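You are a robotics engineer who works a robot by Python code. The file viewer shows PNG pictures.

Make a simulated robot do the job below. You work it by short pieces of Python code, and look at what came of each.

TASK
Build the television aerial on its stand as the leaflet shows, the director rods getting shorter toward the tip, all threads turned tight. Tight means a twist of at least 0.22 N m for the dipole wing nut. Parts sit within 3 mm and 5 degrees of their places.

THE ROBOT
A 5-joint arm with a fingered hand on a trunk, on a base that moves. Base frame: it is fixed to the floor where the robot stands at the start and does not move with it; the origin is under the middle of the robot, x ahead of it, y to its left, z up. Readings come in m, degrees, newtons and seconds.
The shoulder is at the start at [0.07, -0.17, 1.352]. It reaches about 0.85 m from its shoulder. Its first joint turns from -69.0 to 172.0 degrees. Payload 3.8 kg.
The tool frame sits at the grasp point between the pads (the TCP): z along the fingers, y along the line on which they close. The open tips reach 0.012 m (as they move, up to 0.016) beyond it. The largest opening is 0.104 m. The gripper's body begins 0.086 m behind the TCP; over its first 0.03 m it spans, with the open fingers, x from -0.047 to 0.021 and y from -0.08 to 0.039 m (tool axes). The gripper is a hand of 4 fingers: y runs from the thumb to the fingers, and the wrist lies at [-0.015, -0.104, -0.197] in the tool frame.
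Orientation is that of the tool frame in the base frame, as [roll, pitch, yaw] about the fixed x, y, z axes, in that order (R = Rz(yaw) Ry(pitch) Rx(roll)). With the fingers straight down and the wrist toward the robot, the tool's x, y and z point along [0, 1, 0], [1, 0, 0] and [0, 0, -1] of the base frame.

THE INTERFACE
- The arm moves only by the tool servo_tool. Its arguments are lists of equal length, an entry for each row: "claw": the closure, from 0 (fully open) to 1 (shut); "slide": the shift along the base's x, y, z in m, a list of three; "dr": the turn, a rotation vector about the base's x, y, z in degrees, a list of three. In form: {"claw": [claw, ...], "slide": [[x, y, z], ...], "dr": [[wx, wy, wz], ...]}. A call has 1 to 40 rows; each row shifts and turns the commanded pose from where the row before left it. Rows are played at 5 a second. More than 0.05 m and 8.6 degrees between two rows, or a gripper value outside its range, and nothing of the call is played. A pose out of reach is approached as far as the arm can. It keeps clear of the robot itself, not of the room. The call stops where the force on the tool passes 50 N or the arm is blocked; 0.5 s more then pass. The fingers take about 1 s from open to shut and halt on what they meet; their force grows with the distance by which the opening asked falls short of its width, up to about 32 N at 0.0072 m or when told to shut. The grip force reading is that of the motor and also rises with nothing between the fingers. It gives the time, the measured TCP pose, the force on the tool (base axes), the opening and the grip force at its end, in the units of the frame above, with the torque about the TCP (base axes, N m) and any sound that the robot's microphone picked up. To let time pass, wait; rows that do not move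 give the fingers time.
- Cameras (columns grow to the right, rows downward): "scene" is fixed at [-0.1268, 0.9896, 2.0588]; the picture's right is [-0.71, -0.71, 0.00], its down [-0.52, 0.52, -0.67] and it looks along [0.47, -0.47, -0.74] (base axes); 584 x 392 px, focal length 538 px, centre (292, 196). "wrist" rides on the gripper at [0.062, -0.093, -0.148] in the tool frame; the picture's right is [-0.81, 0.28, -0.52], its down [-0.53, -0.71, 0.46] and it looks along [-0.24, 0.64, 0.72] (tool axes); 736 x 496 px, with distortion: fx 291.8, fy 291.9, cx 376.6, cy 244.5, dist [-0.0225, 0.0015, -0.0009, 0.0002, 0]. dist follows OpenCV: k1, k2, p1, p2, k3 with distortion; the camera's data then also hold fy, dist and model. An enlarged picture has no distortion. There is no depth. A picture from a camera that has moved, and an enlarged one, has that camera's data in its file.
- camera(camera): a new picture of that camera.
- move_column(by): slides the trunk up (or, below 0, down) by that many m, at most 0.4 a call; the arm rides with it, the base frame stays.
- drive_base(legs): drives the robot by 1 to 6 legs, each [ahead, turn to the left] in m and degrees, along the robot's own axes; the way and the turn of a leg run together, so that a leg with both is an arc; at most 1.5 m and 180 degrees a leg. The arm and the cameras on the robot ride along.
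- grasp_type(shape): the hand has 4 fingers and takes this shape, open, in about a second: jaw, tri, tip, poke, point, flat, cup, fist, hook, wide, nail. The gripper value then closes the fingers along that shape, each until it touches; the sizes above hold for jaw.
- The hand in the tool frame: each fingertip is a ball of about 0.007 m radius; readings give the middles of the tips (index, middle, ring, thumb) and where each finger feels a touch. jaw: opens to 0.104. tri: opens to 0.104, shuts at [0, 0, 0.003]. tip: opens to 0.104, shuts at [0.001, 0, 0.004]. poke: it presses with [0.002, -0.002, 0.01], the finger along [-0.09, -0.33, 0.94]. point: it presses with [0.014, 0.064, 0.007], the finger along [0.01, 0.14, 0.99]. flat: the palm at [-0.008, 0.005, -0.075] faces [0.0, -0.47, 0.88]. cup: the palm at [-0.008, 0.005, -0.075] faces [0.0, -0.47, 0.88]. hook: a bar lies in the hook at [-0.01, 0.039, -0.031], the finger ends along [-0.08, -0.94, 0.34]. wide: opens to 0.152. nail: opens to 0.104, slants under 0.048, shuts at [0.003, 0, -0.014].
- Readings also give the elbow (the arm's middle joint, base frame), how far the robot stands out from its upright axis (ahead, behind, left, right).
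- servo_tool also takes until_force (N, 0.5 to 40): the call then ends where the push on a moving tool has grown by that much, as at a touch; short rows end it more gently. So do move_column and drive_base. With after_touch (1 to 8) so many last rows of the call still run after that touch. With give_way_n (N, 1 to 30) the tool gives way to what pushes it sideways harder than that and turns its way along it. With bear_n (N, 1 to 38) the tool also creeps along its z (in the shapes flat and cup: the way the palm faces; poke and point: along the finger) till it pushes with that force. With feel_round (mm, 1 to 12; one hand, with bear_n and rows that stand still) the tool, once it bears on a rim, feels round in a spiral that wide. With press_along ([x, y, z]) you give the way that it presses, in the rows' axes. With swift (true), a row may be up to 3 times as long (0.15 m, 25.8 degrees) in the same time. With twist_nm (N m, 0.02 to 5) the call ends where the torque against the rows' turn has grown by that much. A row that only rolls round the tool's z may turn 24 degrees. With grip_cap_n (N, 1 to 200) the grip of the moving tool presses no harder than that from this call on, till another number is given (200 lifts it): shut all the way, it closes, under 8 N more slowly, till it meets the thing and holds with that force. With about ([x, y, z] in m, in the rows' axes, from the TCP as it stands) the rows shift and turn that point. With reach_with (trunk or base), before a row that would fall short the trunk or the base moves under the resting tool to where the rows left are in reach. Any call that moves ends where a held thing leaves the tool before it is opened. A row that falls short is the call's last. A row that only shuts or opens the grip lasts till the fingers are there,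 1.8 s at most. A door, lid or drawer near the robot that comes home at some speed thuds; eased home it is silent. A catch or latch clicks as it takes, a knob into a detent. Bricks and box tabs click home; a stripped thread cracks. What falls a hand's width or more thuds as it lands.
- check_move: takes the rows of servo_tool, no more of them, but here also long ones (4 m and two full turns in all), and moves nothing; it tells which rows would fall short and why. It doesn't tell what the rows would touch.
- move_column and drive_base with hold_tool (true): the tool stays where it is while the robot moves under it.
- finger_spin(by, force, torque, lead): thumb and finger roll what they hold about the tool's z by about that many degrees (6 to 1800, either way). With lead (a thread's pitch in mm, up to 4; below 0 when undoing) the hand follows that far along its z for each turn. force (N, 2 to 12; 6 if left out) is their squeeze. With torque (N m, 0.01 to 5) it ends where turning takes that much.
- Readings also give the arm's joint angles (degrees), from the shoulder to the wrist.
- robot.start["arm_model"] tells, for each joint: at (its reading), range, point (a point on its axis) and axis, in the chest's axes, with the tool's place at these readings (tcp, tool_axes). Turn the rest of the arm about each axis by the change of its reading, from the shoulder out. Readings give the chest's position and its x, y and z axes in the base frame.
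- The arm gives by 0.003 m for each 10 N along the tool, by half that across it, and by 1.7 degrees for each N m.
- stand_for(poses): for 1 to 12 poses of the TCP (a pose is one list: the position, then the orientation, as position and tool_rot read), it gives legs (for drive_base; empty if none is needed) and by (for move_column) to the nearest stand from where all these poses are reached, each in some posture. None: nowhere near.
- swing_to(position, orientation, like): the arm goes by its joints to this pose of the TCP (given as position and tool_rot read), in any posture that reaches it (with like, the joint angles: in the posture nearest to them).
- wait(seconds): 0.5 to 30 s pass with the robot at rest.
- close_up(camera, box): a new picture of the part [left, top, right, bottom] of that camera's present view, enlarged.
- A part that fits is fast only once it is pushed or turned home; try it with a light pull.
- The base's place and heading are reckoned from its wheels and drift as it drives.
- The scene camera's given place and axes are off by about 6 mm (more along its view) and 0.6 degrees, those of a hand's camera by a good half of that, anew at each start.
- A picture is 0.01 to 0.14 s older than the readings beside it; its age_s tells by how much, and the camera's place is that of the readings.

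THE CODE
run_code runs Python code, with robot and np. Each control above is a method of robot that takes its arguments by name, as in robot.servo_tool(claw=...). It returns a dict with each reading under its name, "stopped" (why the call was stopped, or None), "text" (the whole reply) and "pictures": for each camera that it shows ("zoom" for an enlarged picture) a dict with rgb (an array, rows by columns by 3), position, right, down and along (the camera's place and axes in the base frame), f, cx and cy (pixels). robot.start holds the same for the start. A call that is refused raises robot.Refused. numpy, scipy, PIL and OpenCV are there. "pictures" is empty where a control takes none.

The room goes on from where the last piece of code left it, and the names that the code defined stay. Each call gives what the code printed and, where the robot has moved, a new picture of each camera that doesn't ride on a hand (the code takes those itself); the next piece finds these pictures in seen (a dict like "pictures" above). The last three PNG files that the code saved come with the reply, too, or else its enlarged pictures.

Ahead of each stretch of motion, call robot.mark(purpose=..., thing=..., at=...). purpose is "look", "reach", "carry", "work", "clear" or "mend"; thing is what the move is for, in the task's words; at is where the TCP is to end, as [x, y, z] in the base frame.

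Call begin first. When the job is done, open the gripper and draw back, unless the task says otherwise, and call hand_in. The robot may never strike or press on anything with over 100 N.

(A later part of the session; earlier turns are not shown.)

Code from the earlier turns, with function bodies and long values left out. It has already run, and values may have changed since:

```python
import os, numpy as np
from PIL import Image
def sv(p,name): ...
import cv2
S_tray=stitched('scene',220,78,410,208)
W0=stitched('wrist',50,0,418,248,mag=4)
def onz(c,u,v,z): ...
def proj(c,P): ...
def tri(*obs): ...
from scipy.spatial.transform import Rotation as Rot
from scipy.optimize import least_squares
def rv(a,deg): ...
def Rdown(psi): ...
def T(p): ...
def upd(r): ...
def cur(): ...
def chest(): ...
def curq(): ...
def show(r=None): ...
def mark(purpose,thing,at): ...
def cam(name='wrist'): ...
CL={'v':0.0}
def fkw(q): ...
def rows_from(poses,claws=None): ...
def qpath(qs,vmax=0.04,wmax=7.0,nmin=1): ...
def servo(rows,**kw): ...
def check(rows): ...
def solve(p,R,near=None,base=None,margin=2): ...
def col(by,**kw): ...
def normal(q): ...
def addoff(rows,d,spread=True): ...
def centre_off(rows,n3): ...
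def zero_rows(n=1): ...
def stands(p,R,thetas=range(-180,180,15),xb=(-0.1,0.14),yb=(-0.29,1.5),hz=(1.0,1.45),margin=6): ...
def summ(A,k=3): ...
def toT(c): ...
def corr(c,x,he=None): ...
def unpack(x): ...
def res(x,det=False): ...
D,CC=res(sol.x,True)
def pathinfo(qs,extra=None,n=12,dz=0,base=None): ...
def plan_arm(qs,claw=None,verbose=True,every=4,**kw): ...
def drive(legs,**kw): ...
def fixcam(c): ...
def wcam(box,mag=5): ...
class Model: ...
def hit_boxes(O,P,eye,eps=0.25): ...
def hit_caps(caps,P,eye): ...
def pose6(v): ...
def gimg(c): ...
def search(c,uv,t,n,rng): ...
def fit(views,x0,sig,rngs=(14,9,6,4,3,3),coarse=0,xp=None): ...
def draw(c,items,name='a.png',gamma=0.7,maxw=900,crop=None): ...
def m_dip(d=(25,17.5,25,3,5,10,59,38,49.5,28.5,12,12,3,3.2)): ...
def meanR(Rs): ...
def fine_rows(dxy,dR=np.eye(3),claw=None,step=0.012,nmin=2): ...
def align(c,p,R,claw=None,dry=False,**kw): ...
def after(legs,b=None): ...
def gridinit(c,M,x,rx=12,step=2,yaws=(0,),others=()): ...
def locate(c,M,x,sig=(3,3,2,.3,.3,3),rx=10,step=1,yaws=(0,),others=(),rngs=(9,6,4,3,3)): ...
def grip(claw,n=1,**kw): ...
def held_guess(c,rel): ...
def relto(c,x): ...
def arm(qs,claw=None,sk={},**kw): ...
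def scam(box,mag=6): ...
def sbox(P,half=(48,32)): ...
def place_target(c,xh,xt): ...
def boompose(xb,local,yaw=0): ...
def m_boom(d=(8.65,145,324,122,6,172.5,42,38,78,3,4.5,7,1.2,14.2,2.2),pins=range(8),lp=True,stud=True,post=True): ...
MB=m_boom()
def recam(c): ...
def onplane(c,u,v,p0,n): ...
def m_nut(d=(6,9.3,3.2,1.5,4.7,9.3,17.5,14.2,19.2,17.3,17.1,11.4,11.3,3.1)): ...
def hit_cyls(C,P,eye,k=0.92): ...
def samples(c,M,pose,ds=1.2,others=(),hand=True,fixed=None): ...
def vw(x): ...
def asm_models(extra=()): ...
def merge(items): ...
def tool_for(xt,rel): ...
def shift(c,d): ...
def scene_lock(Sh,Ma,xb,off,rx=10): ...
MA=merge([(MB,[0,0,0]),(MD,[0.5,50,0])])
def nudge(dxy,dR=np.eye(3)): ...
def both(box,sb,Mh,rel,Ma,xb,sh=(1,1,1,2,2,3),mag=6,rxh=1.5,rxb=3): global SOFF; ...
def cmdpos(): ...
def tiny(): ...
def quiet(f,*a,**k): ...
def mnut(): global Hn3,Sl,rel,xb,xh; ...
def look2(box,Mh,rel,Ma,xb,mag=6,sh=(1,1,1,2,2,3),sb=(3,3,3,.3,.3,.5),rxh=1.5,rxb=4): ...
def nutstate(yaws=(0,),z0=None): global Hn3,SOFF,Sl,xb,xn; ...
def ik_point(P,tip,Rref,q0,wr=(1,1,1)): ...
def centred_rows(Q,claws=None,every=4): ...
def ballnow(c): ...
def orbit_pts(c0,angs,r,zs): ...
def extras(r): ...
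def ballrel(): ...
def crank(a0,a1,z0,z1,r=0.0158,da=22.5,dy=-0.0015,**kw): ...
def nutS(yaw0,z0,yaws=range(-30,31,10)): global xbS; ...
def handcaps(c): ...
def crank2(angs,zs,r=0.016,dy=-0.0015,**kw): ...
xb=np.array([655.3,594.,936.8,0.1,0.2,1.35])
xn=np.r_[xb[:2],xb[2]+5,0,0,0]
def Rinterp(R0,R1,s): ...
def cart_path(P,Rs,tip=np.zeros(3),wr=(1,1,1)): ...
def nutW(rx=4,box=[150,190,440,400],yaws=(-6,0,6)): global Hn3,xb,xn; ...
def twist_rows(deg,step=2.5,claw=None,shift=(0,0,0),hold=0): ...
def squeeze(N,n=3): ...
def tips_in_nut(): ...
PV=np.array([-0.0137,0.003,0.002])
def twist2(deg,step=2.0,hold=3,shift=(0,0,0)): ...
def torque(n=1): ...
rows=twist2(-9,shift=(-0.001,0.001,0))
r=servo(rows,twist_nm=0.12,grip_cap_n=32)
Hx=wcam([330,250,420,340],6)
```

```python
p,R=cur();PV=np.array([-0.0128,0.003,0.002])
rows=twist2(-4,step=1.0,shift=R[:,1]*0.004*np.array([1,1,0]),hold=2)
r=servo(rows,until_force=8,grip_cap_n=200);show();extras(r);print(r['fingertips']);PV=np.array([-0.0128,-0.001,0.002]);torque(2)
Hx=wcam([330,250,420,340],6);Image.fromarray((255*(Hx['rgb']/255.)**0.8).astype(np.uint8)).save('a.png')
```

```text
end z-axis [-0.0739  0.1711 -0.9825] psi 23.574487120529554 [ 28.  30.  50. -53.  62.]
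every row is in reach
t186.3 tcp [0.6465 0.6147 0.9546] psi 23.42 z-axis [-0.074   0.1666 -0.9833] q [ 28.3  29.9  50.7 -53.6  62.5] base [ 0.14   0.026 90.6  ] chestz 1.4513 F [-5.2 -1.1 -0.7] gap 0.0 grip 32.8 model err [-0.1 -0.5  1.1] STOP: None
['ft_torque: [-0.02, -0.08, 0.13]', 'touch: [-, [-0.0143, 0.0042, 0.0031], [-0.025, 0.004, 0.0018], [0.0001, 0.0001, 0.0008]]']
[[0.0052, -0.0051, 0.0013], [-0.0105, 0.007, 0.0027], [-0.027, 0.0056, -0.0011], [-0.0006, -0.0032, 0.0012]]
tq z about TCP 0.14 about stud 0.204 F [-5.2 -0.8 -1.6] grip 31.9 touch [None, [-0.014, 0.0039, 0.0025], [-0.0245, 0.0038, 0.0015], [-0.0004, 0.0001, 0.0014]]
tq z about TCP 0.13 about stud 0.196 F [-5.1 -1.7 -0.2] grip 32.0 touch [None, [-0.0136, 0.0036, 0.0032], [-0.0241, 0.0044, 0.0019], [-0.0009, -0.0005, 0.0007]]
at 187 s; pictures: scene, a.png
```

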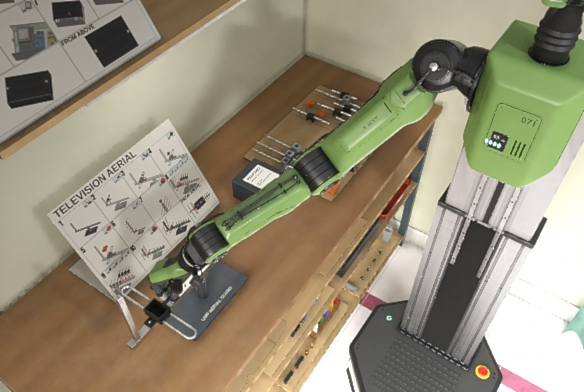

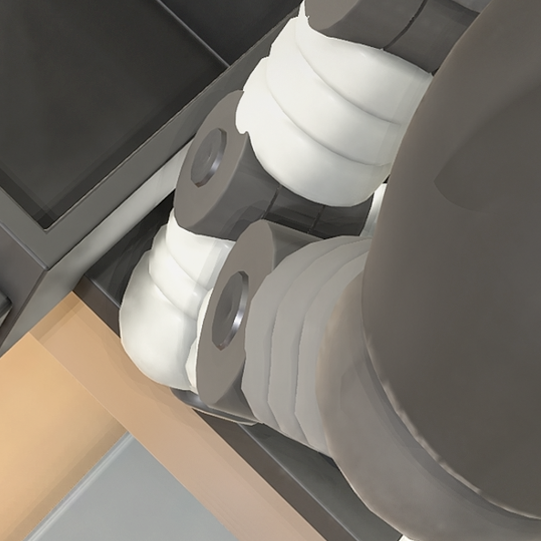

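```python
PV=np.array([-0.0128,0.0,0.002])
rows=twist2(-14,step=2,hold=0)
r=servo(rows,twist_nm=0.18);show();extras(r);print(r['fingertips']);torque(2)
Hx=wcam([330,250,420,340],6);Image.fromarray((255*(Hx['rgb']/255.)**0.8).astype(np.uint8)).save('a.png')
```

```text
end z-axis [-0.1402  0.2181 -0.9658] psi 9.674675158251741 [ 33.  30.  45. -58.  75.]
every row is in reach
t188.9 tcp [0.6477 0.616  0.9571] psi 17.59 z-axis [-0.1079  0.1859 -0.9766] q [ 30.2  29.8  48.6 -56.   67.7] base [ 0.14   0.026 90.6  ] chestz 1.4513 F [-2.9  1.  -1.1] gap 0.0 grip 31.5 model err [ 0.5 -1.1 -0.1] STOP: stopped in row 4: the torque grew by the amount asked; the commanded pose is now the measured one
['ft_torque: [-0.08, -0.15, 0.18]', 'touch: [-, [-0.0137, 0.0041, 0.003], [-0.026, 0.0044, 0.0053], [0.0006, -0.0008, 0.0011]]']
[[0.0052, -0.0051, 0.0013], [-0.0105, 0.007, 0.0027], [-0.0276, 0.0061, -0.0003], [-0.0006, -0.0032, 0.0012]]
tq z about TCP 0.19 about stud 0.213 F [-2.4  1.7  1.1] grip 31.6 touch [None, [-0.0143, 0.0042, 0.0031], [-0.0277, 0.0042, 0.0057], [0.0006, -0.0002, 0.0007]]
tq z about TCP 0.22 about stud 0.243 F [-2.4  1.6  0.3] grip 32.5 touch [None, [-0.0142, 0.0046, 0.0035], [-0.0269, 0.0038, 0.0048], [0.0005, -0.0005, 0.0007]]
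at 190 s; pictures: scene, a.png
```

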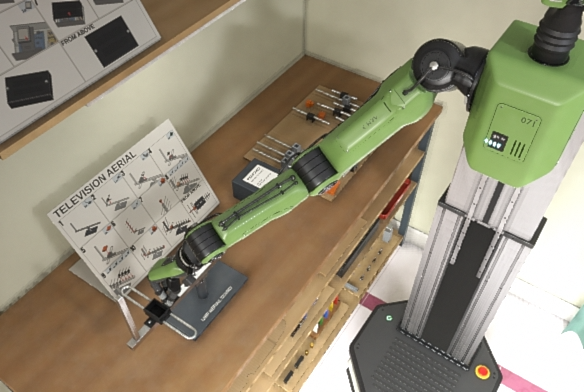

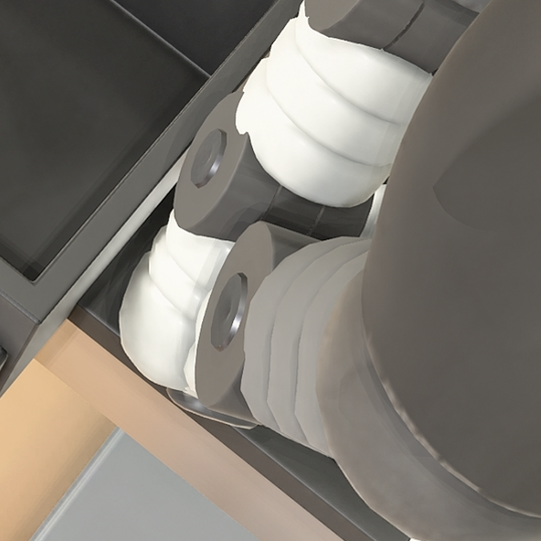

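```python
rows=twist2(-9,step=1.5,hold=3)
r=servo(rows,twist_nm=0.35);show();extras(r);print(r['fingertips']);torque(2)
Hx=wcam([330,250,420,340],6);Image.fromarray((255*(Hx['rgb']/255.)**0.8).astype(np.uint8)).save('a.png')
```

```text
end z-axis [-0.1428  0.2248 -0.9639] psi 8.490933273164195 [ 33.  30.  45. -59.  76.]
every row is in reach
t191.7 tcp [0.6502 0.6168 0.9579] psi 9.14 z-axis [-0.1408  0.2255 -0.964 ] q [ 32.4  29.7  45.9 -58.6  75.3] base [ 0.14   0.026 90.6  ] chestz 1.4514 F [-2.1  3.3 -0.8] gap 0.0 grip 32.4 model err [-0.5 -0.7  0.5] STOP: None
['ft_torque: [-0.1, -0.21, 0.31]', 'touch: [-, [-0.0153, 0.0048, 0.0039], [-0.0278, 0.0051, 0.0051], [0.0019, -0.0009, 0.0004]]']
[[0.0052, -0.0051, 0.0013], [-0.0103, 0.0066, 0.0032], [-0.028, 0.0072, 0.0008], [-0.0006, -0.0031, 0.0022]]
tq z about TCP 0.26 about stud 0.285 F [-2.5  3.5 -0.5] grip 31.8 touch [None, [-0.0144, 0.0053, 0.0039], [-0.0275, 0.0051, 0.0069], [0.0007, -0.0016, 0.0011]]
tq z about TCP 0.30 about stud 0.316 F [-1.7  3.1  0.3] grip 32.5 touch [None, [-0.0139, 0.0044, 0.005], [-0.0279, 0.0056, 0.0063], [0.0003, -0.0003, 0.0]]
at 193 s; pictures: scene, a.png
```

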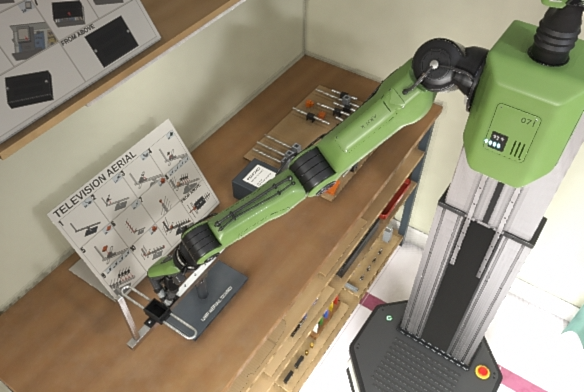

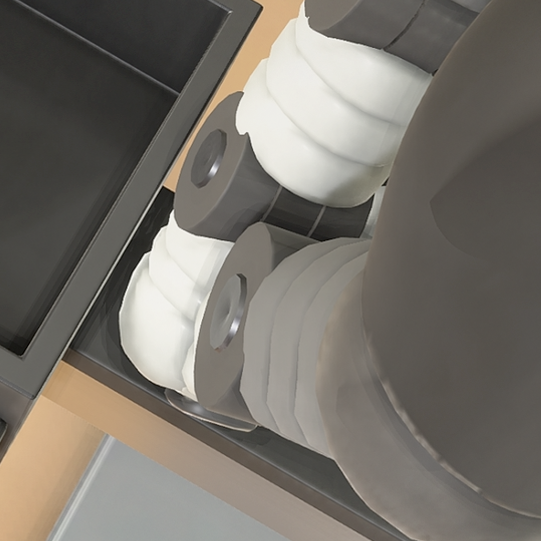

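```python
mark('clear','wing nut',[0.65,0.61,1.0])
rows=zero_rows(3);rows['claw']=[0.85,0.8,0.8];r=servo(rows,grip_cap_n=16);extras(r)
r=col(0.032);show();extras(r)
xn[5]=-95
Hn3=wcam([150,190,440,420],5);xb=locate(Hn3,MA,xb,sig=(3,3,3,.3,.3,.7),rx=4,step=1,rngs=(12,9,7,5,4,3,3))
u=proj(Hn3,xb[:3]/1000+[0,0,0.015]);Image.fromarray((255*(Hn3['rgb'][int(u[1]-330):int(u[1]+220),int(u[0]-400):int(u[0]+250)]/255.)**0.8).astype(np.uint8)).save('b.png')
St2=scam([335,100,410,150]);Image.fromarray(cv2.resize(St2['rgb'],None,fx=2,fy=2,interpolation=cv2.INTER_CUBIC)).save('c.png')
Image.fromarray(cv2.resize(W0['rgb'][730:900,1100:1320],None,fx=4,fy=4,interpolation=cv2.INTER_CUBIC)).save('d.png')
```

```text
['ft_torque: [-0.03, -0.01, -0.01]']
t195.4 tcp [0.651  0.6161 0.9889] psi 8.48 z-axis [-0.1413  0.225  -0.9641] q [ 32.5  29.7  45.7 -58.8  75.8] base [ 0.14   0.026 90.6  ] chestz 1.4826 F [-0.7  0.6 -0.4] gap 0.0206 grip 0.0 model err [0.1 0.6 0.1] STOP: None
['ft_torque: [-0.02, -0.05, -0.01]']
fit [655.36 601.81 936.34   0.31  -0.26   2.04] sd [0.09 0.04 0.2  0.08 0.07 0.03] n 980 inl 0.77 med 0.81px
at 195 s; pictures: scene, b.png, c.png, d.png
```

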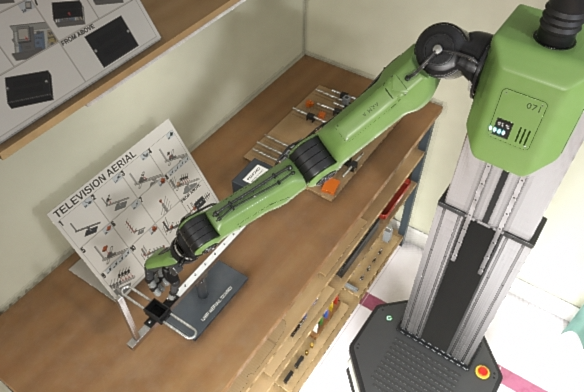

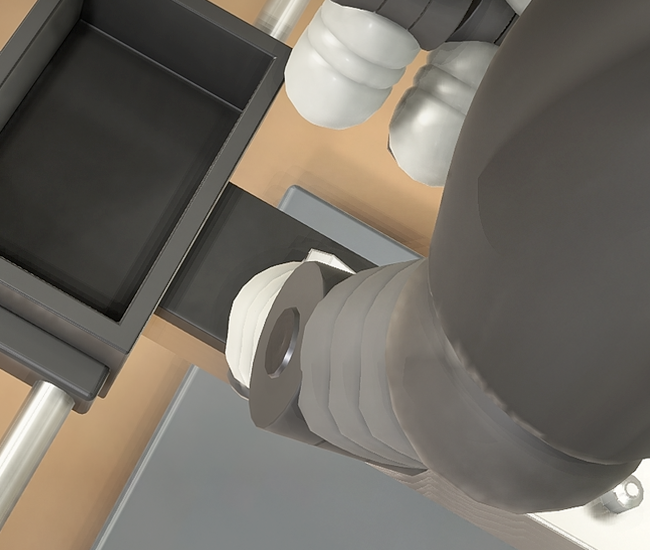

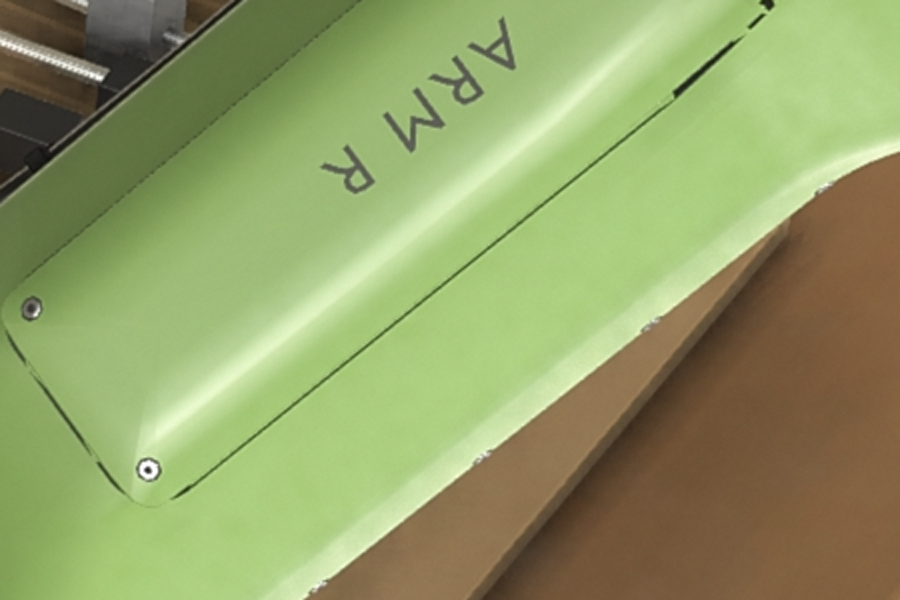

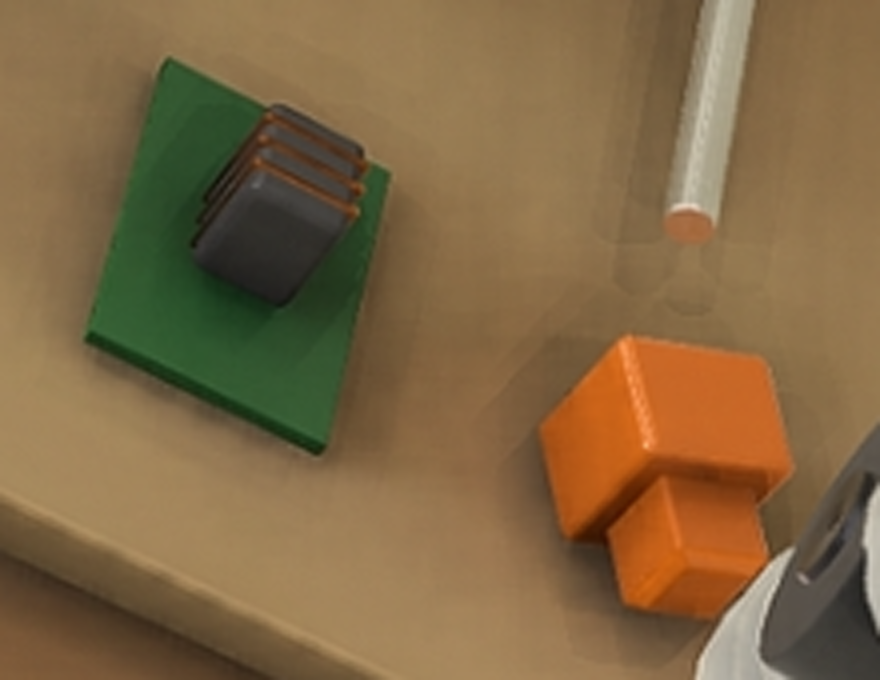

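```python
Stc=dict(CC['St']);Stc.update(name='scene',reading=None);W0c=dict(CC['W0']);W0c.update(name='scene',reading=None)
C4a=dict(CC['4a']);C4b=dict(CC['4b']);C3b=dict(CC['3b'])
for c in (C4a,C4b,C3b): c.update(name='scene',reading=None)
zb0=0.8319
def w0(u,v): return (1100+(u-1.5)/4,730+(v-1.5)/4)
for n,uv,z in [('pcb1',(168,58),1.6),('pcb2',(391,170),1.6),('pcb3',(325,442),1.6),('pcb4',(88,328),1.6),('plug b1',(540,430),0),('plug b2',(565,540),0)]:
    print(n,onz(W0c,*w0(*uv),zb0+z/1000)*1000)
for n,a,b in [('core top near-left',(255,172),(946,280)),('plug top corner',(625,337),(982,220)),('plug top c2',(650,452),(978,237))]:
    print(n,tri((W0c,*w0(*a)),(Stc,*b)))
Image.fromarray(cv2.resize(S_tray['rgb'][200:345,880:1050],None,fx=5,fy=5,interpolation=cv2.INTER_CUBIC)).save('a.png')
```

```text
pcb1 [ 633.9292 -324.2285  833.5   ]
pcb2 [ 634.7884 -352.7294  833.5   ]
pcb3 [ 592.398  -352.9335  833.5   ]
pcb4 [ 591.7798 -324.3252  833.5   ]
plug b1 [ 610.3646 -377.8355  831.9   ]
plug b2 [ 596.9084 -383.4907  831.9   ]
core top near-left (array([ 0.606 , -0.3327,  0.8538]), [1.8, 1.8])
plug top corner (array([ 0.6075, -0.3777,  0.8612]), [5.8, 5.8])
plug top c2 (array([ 0.6147, -0.3921,  0.8377]), [4.0, 4.0])
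at 195 s; pictures: a.png
```

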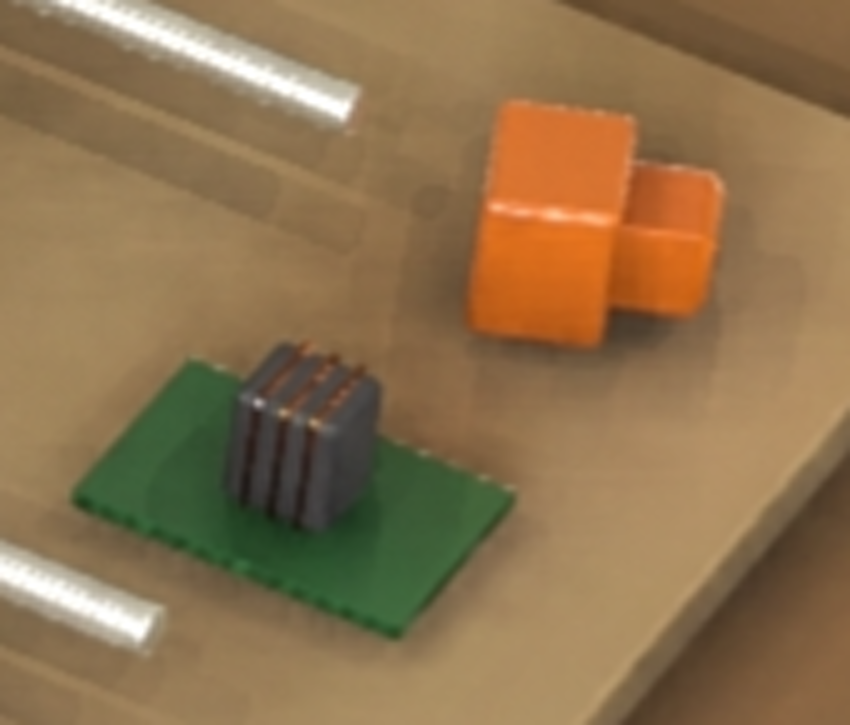

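```python
def m_pcb(d=(21.2,14.25,1.6,7,6.5,20)):
    a,b,t,ca,cb,h=d;M=Model();M.box((-a,a),(-b,b),(0,t));M.box((-ca,ca),(-cb,cb),(t,h),edges=False);M.rect((-ca+.5,ca-.5),(-cb+.5,cb-.5),h-.3)
    for sx in(1,-1):
        for sy in(1,-1): M.line((sx*(ca-.4),sy*(cb-.4),t+1.5),(sx*(ca-.4),sy*(cb-.4),h-1.5))
    return M
def m_dir(L,d=(12.5,10,28,10,9.5,23,2.5)):
    a,b,h,hl,ai,rz,rr=d;M=Model()   # rod along x; origin at the leg ends
    M.box((-a,a),(-b,b),(hl,h),edges=False);M.rect((-a,a),(-b,b),h)
    for sx in(1,-1):
        M.box(sorted((sx*ai,sx*a)),(-b,b),(0,hl+1),edges=False)
        for sy in(1,-1): M.line((sx*a,sy*b,0),(sx*a,sy*b,h));M.line((sx*ai,sy*b,0),(sx*ai,sy*b,hl))
        M.line((sx*a,-b,0),(sx*a,b,0));M.cyl((sx*(a+1),0,rz),(sx*L/2,0,rz),rr);M.circle((sx*L/2,0,rz),rr,n=12,ax=0)
    for sy in(1,-1): M.line((-ai,sy*b,hl),(ai,sy*b,hl))
    return M
def m_ref(d=(11,40,6.4,20,2.5,260)):
    a,h,ai,rz,rr,L=d;M=Model();M.box((-a,a),(-a,a),(0,h));M.rect((-ai,ai),(-ai,ai),h)
    for sx in(1,-1): M.cyl((sx*(a+1),0,rz),(sx*L/2,0,rz),rr);M.circle((sx*L/2,0,rz),rr,n=12,ax=0)
    return M
def m_box(d): a,b,h=d;return Model().box((-a,a),(-b,b),(0,h))
def m_plug(d=(10,16,7,11)):
    a,l,s,ls=d;M=Model();M.box((-a,a),(-l,0),(-a,a));M.box((-s,s),(0,ls),(-s,s));return M   # spigot along +y, origin on the axis at the shoulder
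Z=831.9
def dimfit(name,mf,cams,x0,d0,ds,zf=lambda d:0,rngs=(7,5,4,3,2),init=True):
    if init: x0=gridinit(cams[0],mf(d0),[x0[0],x0[1],Z+zf(d0),0,0,x0[2]],5,1.0,yaws=(-4,0,4));x0=[x0[0],x0[1],x0[5]]
    n=len(cams)
    def vw(x): M=mf(x[3*n:]);return [(c,M,pose6([x[3*i],x[3*i+1],Z+zf(x[3*n:]),0,0,x[3*i+2]]),()) for i,c in enumerate(cams)]
    x,sd,info=fit(vw,list(x0)*n+list(d0),[2,2,3]*n+list(ds),rngs=rngs);print(name,x[:3*n].round(1),x[3*n:].round(2),info)
    return x,vw(x)
def crops(V,half=(130,110),size=(330,280)):
    out=[]
    for c,M,p,o in V:
        u=proj(c,p[0]+[0,0,0.01]);k=c['f']/np.linalg.norm(p[0]-c['position'])/4000;h=np.array(half)*k
        s=size[0]/(2*h[0]);A=np.float32([[s,0,-(u[0]-h[0])*s],[0,s,-(u[1]-h[1])*s]])
        big=dict(c);big.update(rgb=cv2.warpAffine(c['rgb'],A,size,flags=cv2.INTER_CUBIC),f=c['f']*s,cx=c['cx']*s+A[0,2],cy=c['cy']*s+A[1,2]);big.pop('mask',None)
        out.append(draw(big,[(M,p,o)],name=None,gamma=0.7))
    return out
R_=[]
x,V=dimfit('pcb',m_pcb,[W0c,Stc],[613,-338.5,0.5],(21.2,14.25,1.6,7,6.5,20),[1,1,.3,1,1,2]);R_+=crops(V)
x,V=dimfit('dirA',lambda d:m_dir(169.4,d),[C4b,W0c,Stc],[606.2,-133.4,89.6],(12.5,10,28,10,9.5,23,2.5),[1.5,1.5,2,2,1,2,.5],rngs=(12,9,7,5,4,3,2));R_+=crops(V)[:2]
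x,V=dimfit('ref3',m_ref,[C4a,C3b,W0c,Stc],[762.8,-72.8,0.3],(11,40,6.4,20,2.5,259),[1,1,1,2,.5,2]);R_+=crops(V)[:1]
x,V=dimfit('lid',m_box,[C4b,C3b,W0c,Stc],[593.4,-13,102.2],(27.7,20.7,12),[1,1,1]);R_+=crops(V,half=(170,144))[:1]
p_=onz(Stc,611,214,0.85)*1000
x,V=dimfit('cap',m_box,[Stc,W0c],[p_[0],p_[1],0],(9,9,18),[2,2,3]);R_+=crops(V)
p_=onz(Stc,1003,240,0.842)*1000
x,V=dimfit('plugB',m_plug,[W0c,Stc],[p_[0],p_[1],123],(10,16,7,11),[1.5,2,1,2],zf=lambda d:d[0],rngs=(10,7,5,4,3,2));R_+=crops(V)
R_+=[np.zeros_like(R_[0])]*(-len(R_)%4)
Image.fromarray(np.vstack([np.hstack(R_[i:i+4]) for i in range(0,len(R_),4)])).save('a.png')
```

```text
pcb [ 613.1 -338.6    0.7  612.8 -340.2    0.9] [21.41 14.45  1.47  7.    6.5  20.  ] n 334 inl 0.97 med 0.44px
dirA [ 605.9 -133.4   89.8  605.6 -133.9   90.   607.4 -134.3   90. ] [12.74  8.77 26.95 10.92  9.62 24.38  1.8 ] n 947 inl 0.93 med 0.38px
ref3 [763.1 -72.3   0.4 763.3 -73.1  -0.2 763.9 -72.1   0.8 763.8 -73.    0.2] [ 10.89  39.21   6.49  20.16   2.19 259.54] n 1381 inl 0.93 med 0.46px
lid [592.9 -11.8 101.9 592.6 -12.8 102.2 594.  -12.2 101.8 594.3 -13.8 102.1] [27.53 20.7  11.61] n 969 inl 0.92 med 0.35px
cap [ 798.3 -280.2    9.8  798.1 -279.3   10.7] [10.55 10.55 16.11] n 274 inl 0.96 med 0.35px
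plugB [ 600.3 -392.2  116.9  601.1 -393.9  115.6] [ 9.39 15.15  5.99 10.72] n 378 inl 0.91 med 0.58px
at 195 s; pictures: a.png
```

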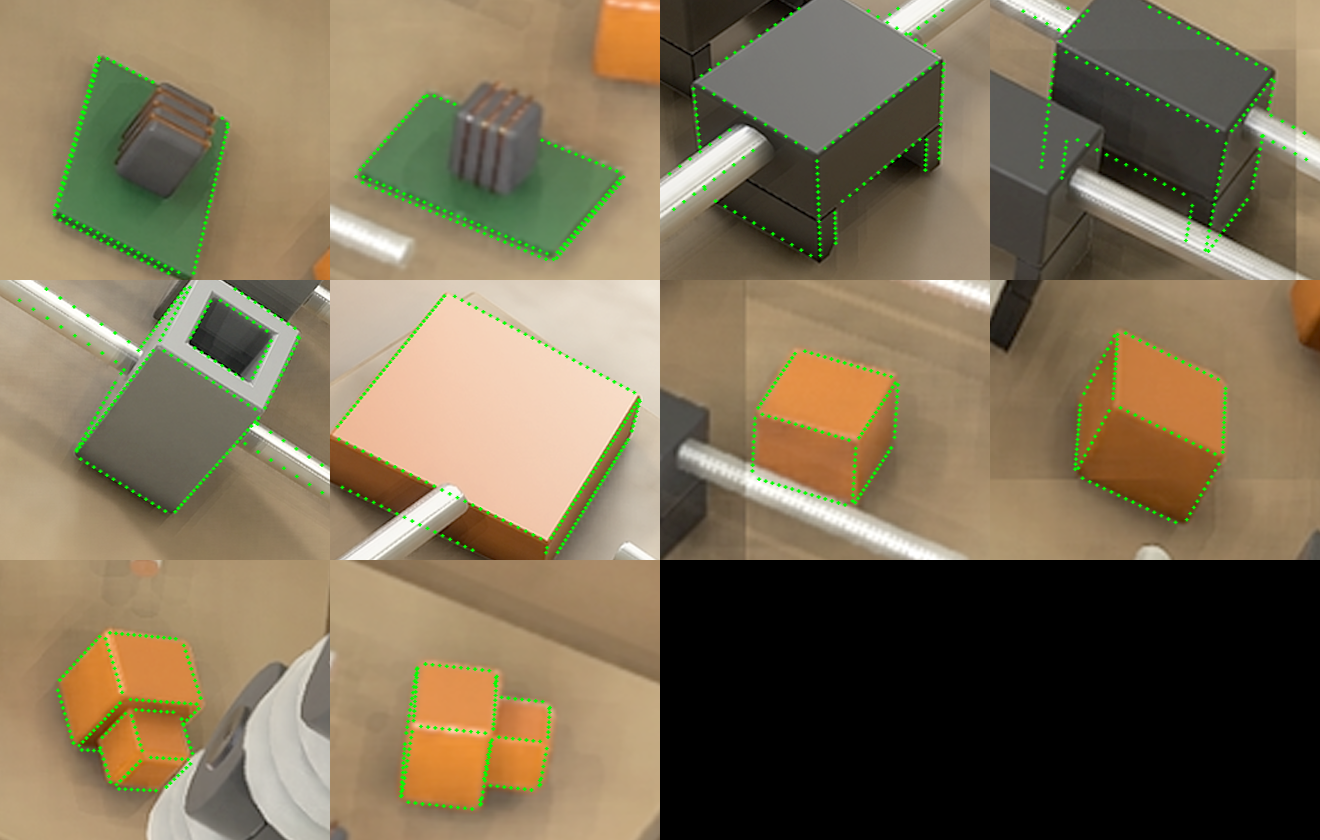

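```python
def m_pcb(d=(21.3,14.35,1.6,7,6.5,20)):
    a,b,t,ca,cb,h=d;M=Model();M.box((-a,a),(-b,b),(0,t));M.box((-ca+.6,ca-.6),(-cb+.6,cb-.6),(t,h-.5),edges=False);M.rect((-ca+.4,ca-.4),(-cb+.4,cb-.4),h-.3)
    for sx in(1,-1):
        for sy in(1,-1): M.line((sx*(ca-.4),sy*(cb-.4),t+1.5),(sx*(ca-.4),sy*(cb-.4),h-1.5))
    return M
def fit(views,x0,sig,rngs=(14,9,6,4,3,3),xp=None):
    x0=np.array(x0,float);sig=np.array(sig,float);fr=sig>0;x=x0.copy();xp=x0 if xp is None else np.array(xp,float)
    for rng in rngs:
        D=[]
        for c,M,pose,oth in views(x):
            key,uv,t,n=samples(c,M,pose,others=oth)
            if len(uv)==0: D.append(None);continue
            off,w=search(c,uv,t,n,rng)
            # long rods: their glint shifts the edges, so only their direction counts
            grp={}
            for k,(a,b,r) in enumerate(M.C):
                if np.linalg.norm(b-a)>20:
                    for sg in (0,1):
                        m=np.where(key[0]==len(M.E)+2*k+sg)[0]
                        if len(m): grp[(k,sg)]=m
            gs=[]
            for (k,sg),m in grp.items():
                a,b,r=M.C[k];sgn=sg if b[0]>a[0] else 1-sg;gs.append(((round(a[1]),round(a[2]),sgn),m,1. if b[0]>a[0] else -1.))
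            G={}
            for kk,m,s_ in gs: G.setdefault(kk,[]).append((m,s_))
            G=[(np.concatenate([m for m,_ in v]),np.concatenate([np.full(len(m),s_) for m,s_ in v])) for v in G.values()]
            D.append((key,uv+n*off[:,None],n,np.sqrt(w),G,c['f']/np.maximum((pose[0]-c['position'])@c['along'],0.05)/1000))
        def rs(y,raw=False):
            xx=x.copy();xx[fr]=y;r=[]
            for (c,M,pose,oth),d in zip(views(xx),D):
                if d is None: continue
                e=np.sum((samples(c,M,pose,fixed=d[0])-d[1])*d[2],1)
                for m,s_ in d[4]:
                    w=d[3][m]**2+1e-6;e[m]-=0.9*s_*np.sum(w*e[m]*s_)/w.sum()
                r.append(e[d[3]>0.5] if raw else e*d[3])
            r=np.concatenate(r) if r else np.zeros(1)
            if raw: return r
            sc=max(rng/4,1.0);r=np.sign(r)*np.sqrt(np.log1p((r/sc)**2))*0.35
            return np.r_[r,(y-xp[fr])/sig[fr]]
        s=least_squares(rs,x[fr],x_scale=np.minimum(sig[fr],1),max_nfev=12);x[fr]=s.x
    e=rs(x[fr],True);sd=np.zeros(len(x));sd[fr]=np.sqrt(np.diag(np.linalg.inv(s.jac.T@s.jac)))
    return x,sd,'n %d inl %.2f med %.2fpx'%(len(e),np.mean(np.abs(e)<1.5),np.median(np.abs(e)))
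DIP=(24.8,17.85,26,2.7,5,10.85,60.7,37.85,50,28,12,13.0,2.9,3.45);MD=m_dip(DIP);MA=merge([(MB,[0,0,0]),(MD,[0.5,50,0])])
xb=locate(Hn3,MA,xb,sig=(3,3,3,.5,.5,.7),rx=0,rngs=(7,5,4,3,3))
x,V=dimfit('pcb',m_pcb,[W0c,Stc],[613,-338.5,0.5],(21.3,14.35,1.6,7,6.5,20),[.3,.3,.1,1,1,2]);PD=x[6:]
Image.fromarray(np.hstack(crops(V))).save('a.png')
DD=(12.8,8.85,27,10.5,9.6,23,2.9);RD=(10.9,39.6,6.5,20,2.9,260)
MAP={'pcb':(613,-339,0.8),'lid':(593.3,-12.6,102),'R3':(763.4,-72.7,0.3),'cap':(798.2,-279.8,10.2),'plugB':(600.7,-393,116.3)}
for k,(u,v,z,yw,M) in {'R1':(393,493,.8715,0,m_ref(RD)),'R2':(417,450,.8715,0,m_ref(RD)),'R4':(759,119,.8715,0,m_ref(RD)),'D170':(765,478,.859,90,m_dir(170,DD)),'D130':(801,516,.859,90,m_dir(130,DD)),'D150':(545,221,.859,0,m_dir(150,DD)),'D120':(792,329,.859,1,m_dir(120,DD)),'D140':(802,273,.859,1,m_dir(140,DD)),'D160':(705,192,.859,5,m_dir(160,DD)),'D110':(765,173,.859,4,m_dir(110,DD)),'D100':(746,96,.859,4,m_dir(100,DD))}.items():
    p_=onz(Stc,u,v,z)*1000;x=quiet(locate,Stc,M,[p_[0],p_[1],Z,0,0,yw],sig=(2,2,0,0,0,3),rx=4,yaws=(-1,0,1),rngs=(4,3,2));MAP[k]=tuple(x[[0,1,5]].round(1))
p_=onz(Stc,542,152,0.842)*1000;x=quiet(locate,Stc,m_plug((9.6,15.5,6.3,11)),[p_[0],p_[1],Z+9.6,0,0,120],sig=(2,2,0,0,0,5),rx=5,yaws=(-10,0,10),rngs=(4,3,2));MAP['plugA']=tuple(x[[0,1,5]].round(1))
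BCC=np.array([660.4,594.7,0.55])
def where(k):
    m=np.array(MAP[k],float);d=xb[5]-BCC[2];p=rv([0,0,1],d)@np.r_[m[:2]-BCC[:2],0]+[xb[0],xb[1],0];return np.array([p[0],p[1],829.5,0,0,m[2]+d])
print({k:tuple(float(a) for a in v) for k,v in MAP.items()});print(where('pcb'))
w=where('pcb');summ(stands(w[:3]/1000+[0,0,0.02],Rdown(w[5]),thetas=range(0,91,15),xb=(0.0,0.16),hz=(1.15,1.42)))
```

```text
fit [654.74 601.7  937.35  -0.11  -0.     1.72] sd [0.07 0.05 0.19 0.07 0.07 0.02] n 1013 inl 0.94 med 0.38px
pcb [ 613.  -338.6    0.7  612.8 -339.9    0.5] [21.36 14.43  1.59  5.61  6.59 18.77] n 474 inl 0.94 med 0.48px
{'pcb': (613.0, -339.0, 0.8), 'lid': (593.3, -12.6, 102.0), 'R3': (763.4, -72.7, 0.3), 'cap': (798.2, -279.8, 10.2), 'plugB': (600.7, -393.0, 116.3), 'R1': (754.4, 0.8, 0.3), 'R2': (763.2, -33.0, 0.4), 'R4': (760.5, -382.7, 0.7), 'D170': (607.1, -133.9, 90.0), 'D130': (577.9, -121.0, 90.7), 'D150': (819.9, -243.2, 1.2), 'D120': (656.0, -245.6, 1.0), 'D140': (674.2, -286.9, 0.6), 'D160': (758.0, -318.6, 4.6), 'D110': (737.7, -352.4, 3.6), 'D100': (785.7, -410.6, 4.9), 'plugA': (864.9, -309.6, 110.0)}
[ 626.4902 -332.7762  829.5       0.        0.        1.9749]
th 0.0 n 290 Xb 0.00..0.16 Yb -0.19..0.09 best [ 0.   -0.19  1.42] [ 26.  -1.  54. -43.  -2.] E [ 0.25 -0.36  1.13]
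th 15.0 n 485 Xb 0.00..0.16 Yb -0.26..0.35 best [ 0.16 -0.21  1.4 ] [-12.  12. 104. -56.  19.] E [ 0.25 -0.43  1.07]
th 30.0 n 721 Xb 0.00..0.16 Yb -0.29..0.33 best [ 0.11 -0.24  1.42] [-15.  24.  98. -52.  41.] E [ 0.28 -0.49  1.11]
th 45.0 n 630 Xb 0.00..0.16 Yb -0.21..0.30 best [ 0.1  -0.18  1.42] [-37.  48.  96. -40.  79.] E [ 0.36 -0.51  1.22]
th 60.0 n 542 Xb 0.00..0.16 Yb -0.28..0.23 best [0.06 0.21 1.16] [133. 121.  28. -81. -75.] E [ 0.41 -0.09  1.06]
th 75.0 n 535 Xb 0.00..0.16 Yb 0.00..0.12 best [0.   0.11 1.15] [135. 127.  42. -86. -69.] E [ 0.4  -0.09  1.03]
th 90.0 n 162 Xb 0.00..0.09 Yb -0.07..0.01 best [0.   0.01 1.18] [143. 136.  60. -90. -67.] E [ 0.41 -0.09  1.  ]
at 195 s; pictures: a.png
```

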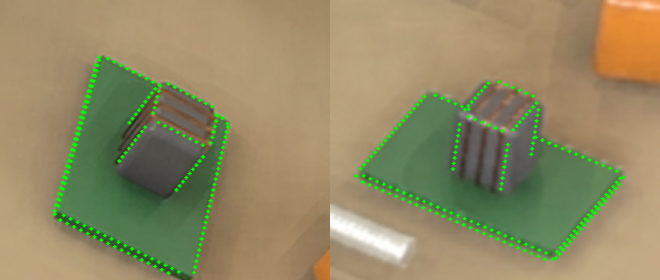

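```python
pp=w[:3]/1000+[0,0,0.0185]
for th in (15,25,35):
    for xb_ in (0.06,0.1,0.14):
        for yb in (-0.26,-0.22,-0.18):
            for h,q,E in solve(pp,Rdown(w[5]),base=(xb_,yb,th),margin=8):
                if 1.25<h<1.43 and q[0]>-35: print(th,xb_,yb,round(h,3),q.round(0),normal(q)[0][2].round(2))
```

```text
15 0.14 -0.22 1.381 [ -8.  11. 104. -60.  18.] 0.19
25 0.06 -0.26 1.415 [ -0.  16.  87. -53.  28.] 0.29
25 0.1 -0.26 1.365 [ -7.  18. 104. -64.  31.] 0.3
25 0.14 -0.26 1.314 [-12.  20. 120. -74.  33.] 0.31
25 0.14 -0.22 1.411 [-16.  21. 102. -53.  35.] 0.33
35 0.14 -0.22 1.391 [-27.  34. 108. -54.  57.] 0.45
35 0.14 -0.18 1.425 [-30.  36. 100. -43.  59.] 0.33
at 195 s; pictures: none, as the robot has not moved
```

```python
mark('reach','circuit board',pp)
drive([[-0.265,0],[0,-60]]);show()
r=upd(robot.grasp_type(shape='tip'));CL['v']=0.0
s=[s for s in solve(pp,Rdown(w[5]),np.array([-20,27,105,-55,45]))];print(s)
pathinfo([curq(),s[0][1]],n=6)
```

```text
t200.7 tcp [ 0.9015 -0.4116  0.989 ] psi -54.45 z-axis [ 0.1371  0.2327 -0.9628] q [ 32.6  29.7  45.7 -59.   76.2] base [ 0.142 -0.23  28.3  ] chestz 1.4820 F [0.6 0.8 0.3] gap 0.0206 grip 0.0 model err [ 0.4 -2.   0.4] STOP: None
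[(np.float64(1.384152249650977), array([-19.0141,  24.7315, 108.4361, -58.0506,  41.0665]), array([-0.0025, -0.3114, -0.3011]))]
q[ 33.  30.  46. -59.  76.] tcp [ 0.902 -0.414  0.989] tilt 16 psi -54 handmin 0.974
q[ 22.  29.  58. -59.  69.] tcp [ 0.863 -0.398  0.965] tilt 11 psi -43 handmin 0.952
q[ 12.  28.  71. -59.  62.] tcp [ 0.814 -0.381  0.947] tilt 7 psi -31 handmin 0.935
q[  2.  27.  83. -58.  55.] tcp [ 0.757 -0.364  0.936] tilt 4 psi -20 handmin 0.925
q[ -9.  26.  96. -58.  48.] tcp [ 0.693 -0.348  0.935] tilt 2 psi -9 handmin 0.924
q[-19.  25. 108. -58.  41.] tcp [ 0.627 -0.333  0.946] tilt nan psi 2 handmin 0.935
at 202 s; pictures: scene
```

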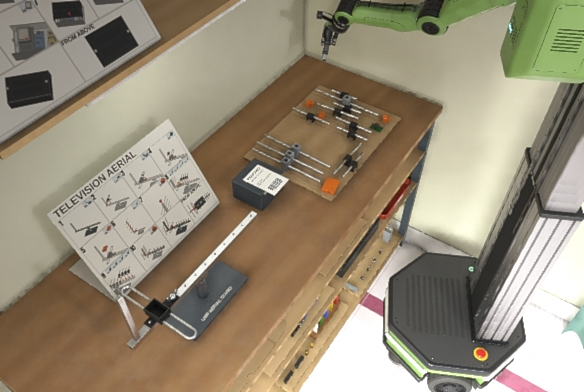

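```python
def goto(c,p,R,lo,hi=0.05,claw=None,tol=0.5,verbose=True):
    """bring the tool (as picture c saw it) over p with orientation R, staying between lo and hi above p; returns height above p"""
    pt,Rt=c['tool'];p0,R0=fkw(curq());Rm=meanR([Rt,cur()[1],R0])
    w=Rot.from_matrix(R@Rt.T).as_rotvec();w[:2]=Rot.from_matrix(R@Rm.T).as_rotvec()[:2];dR=Rot.from_rotvec(w).as_matrix()
    h=pt[2]-p[2];d=p-pt
    try: _,dz,_=fine_rows(d[:2],dR)
    except Exception: dz=0.0;print('no exact solution')
    dzc=np.clip(h+dz,lo,max(hi,h))-h
    def sol(dzz):
        q=ik_point(p0+np.r_[d[:2],dzz],np.zeros(3),dR@R0,curq(),wr=(1,1,3));return q,np.degrees(Rot.from_matrix(fkw(q)[1]@(dR@R0).T).magnitude())
    q,err=sol(dzc);pre=0
    if err>tol:
        if dz<dzc:
            pre=min(dzc-dz,1.487-chest()[0][2]);dzc-=pre
            if pre>0.002: col(pre);p0,R0=fkw(curq());h+=pre
            else: dzc+=pre
        else: dzc=dz
        q,err=sol(dzc)
    Q=qpath([curq(),q],vmax=0.02,wmax=4,nmin=2 if claw is None else 3);n=len(Q)-1
    rows=rows_from([fkw(x) for x in Q],None if claw is None else np.linspace(CL['v'],claw,n+1)[1:])
    ck=check(rows)
    if not ck.startswith('every'):
        n3=normal(q)[0][:3];o=centre_off(rows,n3)
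        if o: rows=addoff(rows,n3*o[0]/1000);ck=check(rows)
    if verbose: print('goto d',(d*1000).round(1),'rot',np.degrees(w).round(2),'dz %.1f pre %.1f resid %.2f'%(dzc*1000,pre*1000,err),'q',q.round(0),ck[:100])
    r=servo(rows)
    if 'out of reach' in r['text'] or r['stopped']: print('SHORT/STOP',r['stopped'])
    return h+dzc
def wbox(P,half):
    c=cam();c=toT(c);u=proj(c,P);return [u[0]-half[0],u[1]-half[1],u[0]+half[0],u[1]+half[1]]
def findpart(M,x,half=(60,55),mag=6,rx=14,yaws=(-3,0,3),others=(),sig=(3,3,2,.4,.4,3),maxw=520):
    c=wcam(wbox(x[:3]/1000+[0,0,0.012],half),mag);x=locate(c,M,x,sig=sig,rx=rx,step=1.0,yaws=yaws,others=others,rngs=(9,6,4,3,3))
    draw(c,[(M,pose6(x),others)],maxw=maxw);return c,x
MP=m_pcb((21.35,14.4,1.6,5.9,6.8,18.9))
ok=arm([s[0][1]],claw=0.76);col(0.89-cur()[0][2]);show()
c,xp=findpart(MP,w,half=(70,65))
```

```text
rows 12 centre [(0.2, 11.2), (0.0, 11.8), (0.0, 11.8), (0.0, 11.8)] short 0
t205.7 tcp [ 0.6271 -0.3328  0.89  ] psi 2.00 z-axis [-0.0033 -0.0054 -1.    ] q [-18.7  24.6 108.2 -58.3  40.7] base [ 0.142 -0.23  28.3  ] chestz 1.4280 F [ 0.2  0.6 -0.5] gap 0.0247 grip 0.1 model err [-0.9  2.5  1.4] STOP: None
fit [ 620.51 -327.4   828.74    0.16   -0.27    1.59] sd [0.17 0.1  0.43 0.29 0.26 0.18] n 211 inl 0.91 med 0.32px
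at 206 s; pictures: scene, a.png
```

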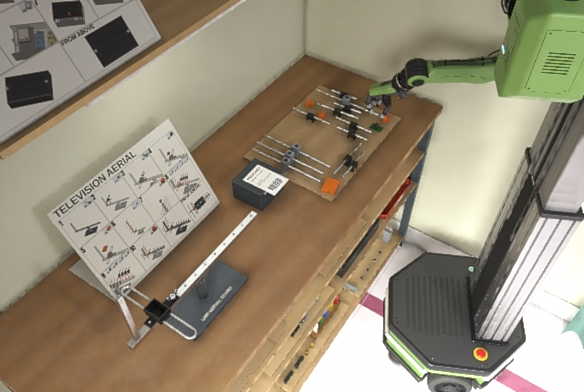

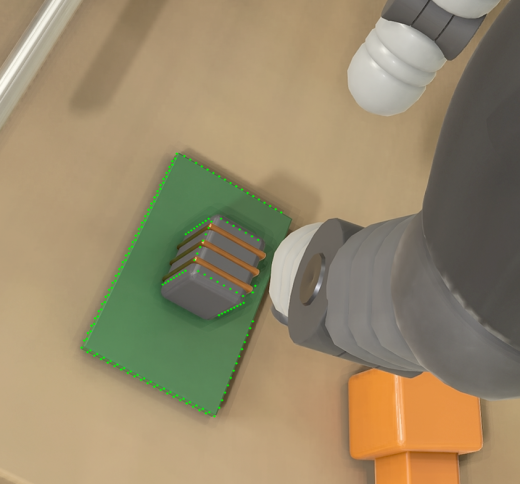

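```python
pp=xp[:3]/1000+[0,0,0.0186]
h=goto(c,pp,Rdown(xp[5]),lo=0.02,claw=0.78);r=col(-h,until_force=3) if h<0.025 else (col(-h+0.012),col(-0.012,until_force=3))[1];show()
c,xp=findpart(MP,xp,rx=3,yaws=(0,));rel=relto(c,xp);print('in tool',(rel[0]*1000).round(1))
if np.abs(rel[0][:2]).max()<0.002:
    r=grip(1.0,n=2,grip_cap_n=6);show();print(r['fingertips'],r.get('touch'))
    c,xh=findpart(MP,xp,rx=2,yaws=(0,),sig=(2,2,2,3,3,5));rel=relto(c,xh);print('in tool',(rel[0]*1000).round(1))
```

```text
goto d [ -7.8   3.6 -42.4] rot [ 0.22 -0.17 -0.38] dz 21.9 pre 0.0 resid 0.00 q [-20.  26. 114. -62.  42.] every row is in reach
t209.2 tcp [ 0.6209 -0.328   0.8477] psi 1.60 z-axis [-0.0001  0.0052 -1.    ] q [-19.9  25.2 113.3 -62.1  42.2] base [ 0.142 -0.23  28.3  ] chestz 1.3637 F [ 0.3 -0.7  0.1] gap 0.0235 grip 0.2 model err [-1.4  1.3 -0.4] STOP: None
fit [ 621.78 -328.64  828.07    0.12   -0.05    1.54] sd [0.36 0.18 0.62 0.31 0.34 0.22] n 124 inl 0.90 med 0.32px
in tool [-2.9  1.7 19.5]
at 209 s; pictures: scene, a.png
```

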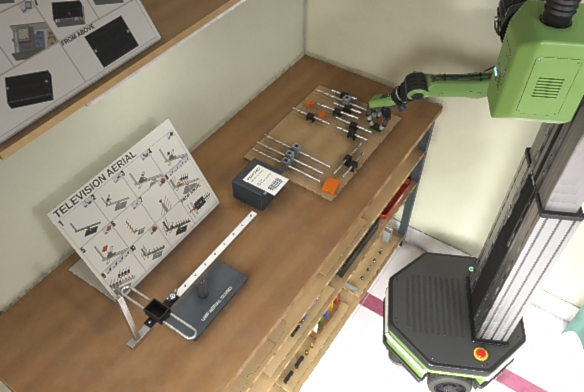

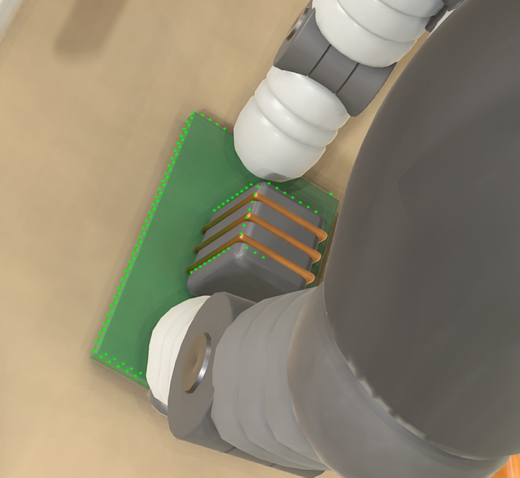

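```python
pp=xp[:3]/1000+[0,0,0.0186]
def slide(c,p,R,claw=None,n=2,**kw):
    """small straight move of the tool (as picture c saw it) to p; the hand leans a little where it must"""
    pt,Rt=c['tool'];p0,R0=fkw(curq());Rm=meanR([Rt,cur()[1],R0])
    w=Rot.from_matrix(R@Rt.T).as_rotvec();w[:2]=Rot.from_matrix(R@Rm.T).as_rotvec()[:2]
    Q=cart_path([p0+(p-pt)*(k+1)/n for k in range(n)],[Rot.from_rotvec(w*(k+1)/n).as_matrix()@R0 for k in range(n)],wr=(1,1,3))
    err=np.degrees(Rot.from_matrix(fkw(Q[-1])[1]@(Rot.from_rotvec(w).as_matrix()@R0).T).as_rotvec())
    rows=rows_from([fkw(x) for x in Q],None if claw is None else np.linspace(CL['v'],claw,n+1)[1:]);ck=check(rows)
    print('slide',((p-pt)*1000).round(1),'rot',np.degrees(w).round(2),'lean',err.round(2),ck[:80])
    r=servo(rows,**kw)
    if 'out of reach' in r['text'] or r['stopped']: print('SHORT/STOP',r['stopped'])
    return r
slide(c,pp,Rdown(xp[5]));show()
c,xp=findpart(MP,xp,rx=3,yaws=(0,));rel=relto(c,xp);print('in tool',(rel[0]*1000).round(1))
if np.abs(rel[0][:2]).max()<0.002:
    r=grip(1.0,n=2,grip_cap_n=6);show();print(r['fingertips'],r.get('touch'))
    c,xh=findpart(MP,xp,rx=2,yaws=(0,),sig=(2,2,2,3,3,5));rel=relto(c,xh);print('in tool',(rel[0]*1000).round(1))
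```

```text
slide [ 1.8 -2.7 -1. ] rot [-0.31 -0.01  0.02] lean [-0.04 -0.05 -0.  ] every row is in reach
t209.8 tcp [ 0.6229 -0.3298  0.8452] psi 1.60 z-axis [ 0.0034  0.0036 -1.    ] q [-19.9  25.6 112.5 -61.4  42.4] base [ 0.142 -0.23  28.3  ] chestz 1.3638 F [-0.3 -0.3 -1. ] gap 0.0235 grip 0.2 model err [-1.4 -0.7 -0.6] STOP: None
fit [ 621.52 -327.9   829.88    0.29    0.11    1.97] sd [0.32 0.16 0.56 0.29 0.32 0.22] n 127 inl 0.90 med 0.49px
in tool [ 0.5 -1.8 15.3]
t211.1 tcp [ 0.623  -0.3299  0.8452] psi 1.60 z-axis [ 0.0034  0.0036 -1.    ] q [-19.9  25.6 112.5 -61.4  42.4] base [ 0.142 -0.23  28.3  ] chestz 1.3638 F [-0.1  0.1 -0.3] gap 0.012 grip 5.9 model err [-1.5 -0.6 -0.6] STOP: None
[[0.0007, 0.0116, 0.004], [-0.0085, -0.0038, -0.0507], [-0.0246, -0.0071, -0.0589], [0.0003, -0.0127, 0.0027]] [[0.0006, 0.0063, 0.0035], None, None, [0.0, -0.0068, 0.0031]]
fit [ 623.15 -327.77  830.86   -0.69    1.      2.04] sd [0.33 0.16 0.53 0.49 0.44 0.27] n 126 inl 0.91 med 0.53px
in tool [ 0.8 -0.3 14.4]
at 211 s; pictures: scene, a.png
```

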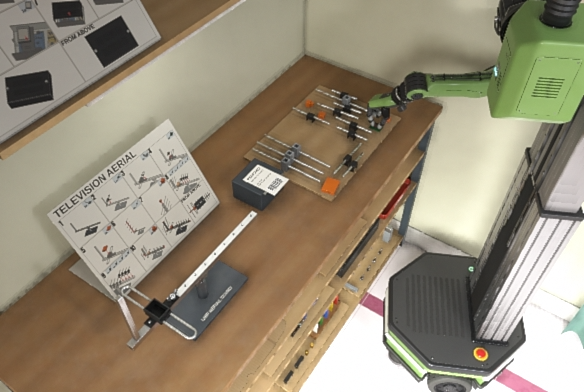

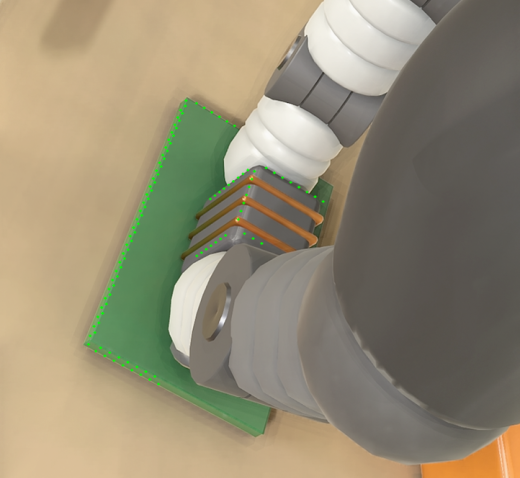

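```python
rel=(np.array([0.0005,-0.0003,0.016]),rel[1])
tb=boompose(xb,[0.5,50,0]);mark('carry','circuit board',tb[:3]/1000+[0,0,0.022])
col(0.115)
bP=(0.14,0.20,90.8);s=solve(tb[:3]/1000+[0,0,0.025],Rdown(2),np.array([10,38,82,-88,84]),base=bP);print(s);qP=s[0][1]
pathinfo([curq(),qP],n=5)
ok=arm([qP]);show()
b=after([]);legs=[[0,90.8-b[2]],[bP[1]-b[1]+0.0,0]];print(after(legs))
r=drive(legs);show();print(r.get('touch'));sv(cam(),'a.png')
```

```text
[(np.float64(1.4254974311076862), array([  9.8307,  37.3258,  82.372 , -89.486 ,  83.0971]), array([ 0.1453, -0.3752, -0.2608]))]
q[-20.  26. 113. -62.  43.] tcp [ 0.622 -0.33   0.96 ] tilt 0 psi 1 handmin 0.949
q[-13.  29. 105. -69.  53.] tcp [ 0.667 -0.362  0.958] tilt 2 psi -12 handmin 0.945
q[ -5.  32.  98. -76.  63.] tcp [ 0.711 -0.399  0.967] tilt 3 psi -27 handmin 0.954
q[  2.  34.  90. -83.  73.] tcp [ 0.749 -0.438  0.986] tilt 2 psi -44 handmin 0.974
q[ 10.  37.  82. -89.  83.] tcp [ 0.78  -0.479  1.013] tilt nan psi -61 handmin 1.002
rows 11 centre [(0.0, 11.8), (-0.4, 11.4), (0.6, 10.9), (-0.6, 9.8)] short 0
t215.6 tcp [ 0.7783 -0.4784  1.0122] psi -60.40 z-axis [-0.0046 -0.0026 -1.    ] q [  9.7  37.3  82.6 -89.8  82.9] base [ 0.142 -0.23  28.3  ] chestz 1.4767 F [ 0.4  0.8 -0.6] gap 0.0088 grip 5.7 model err [0.2 0.1 0.9] STOP: None
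[ 0.1365  0.2    90.8   ]
t221.1 tcp [0.6668 0.627  1.0139] psi 1.10 z-axis [ 0.     -0.0017 -1.    ] q [  9.5  37.4  82.9 -89.9  83. ] base [ 0.145  0.19  89.7  ] chestz 1.4767 F [-0.6 -0.1  0.9] gap 0.0088 grip 6.1 model err [ 1.4 -0.3  0.6] STOP: None
[[0.0012, 0.0086, 0.0048], None, None, [0.0006, -0.0058, 0.0027]]
at 221 s; pictures: scene, a.png
```

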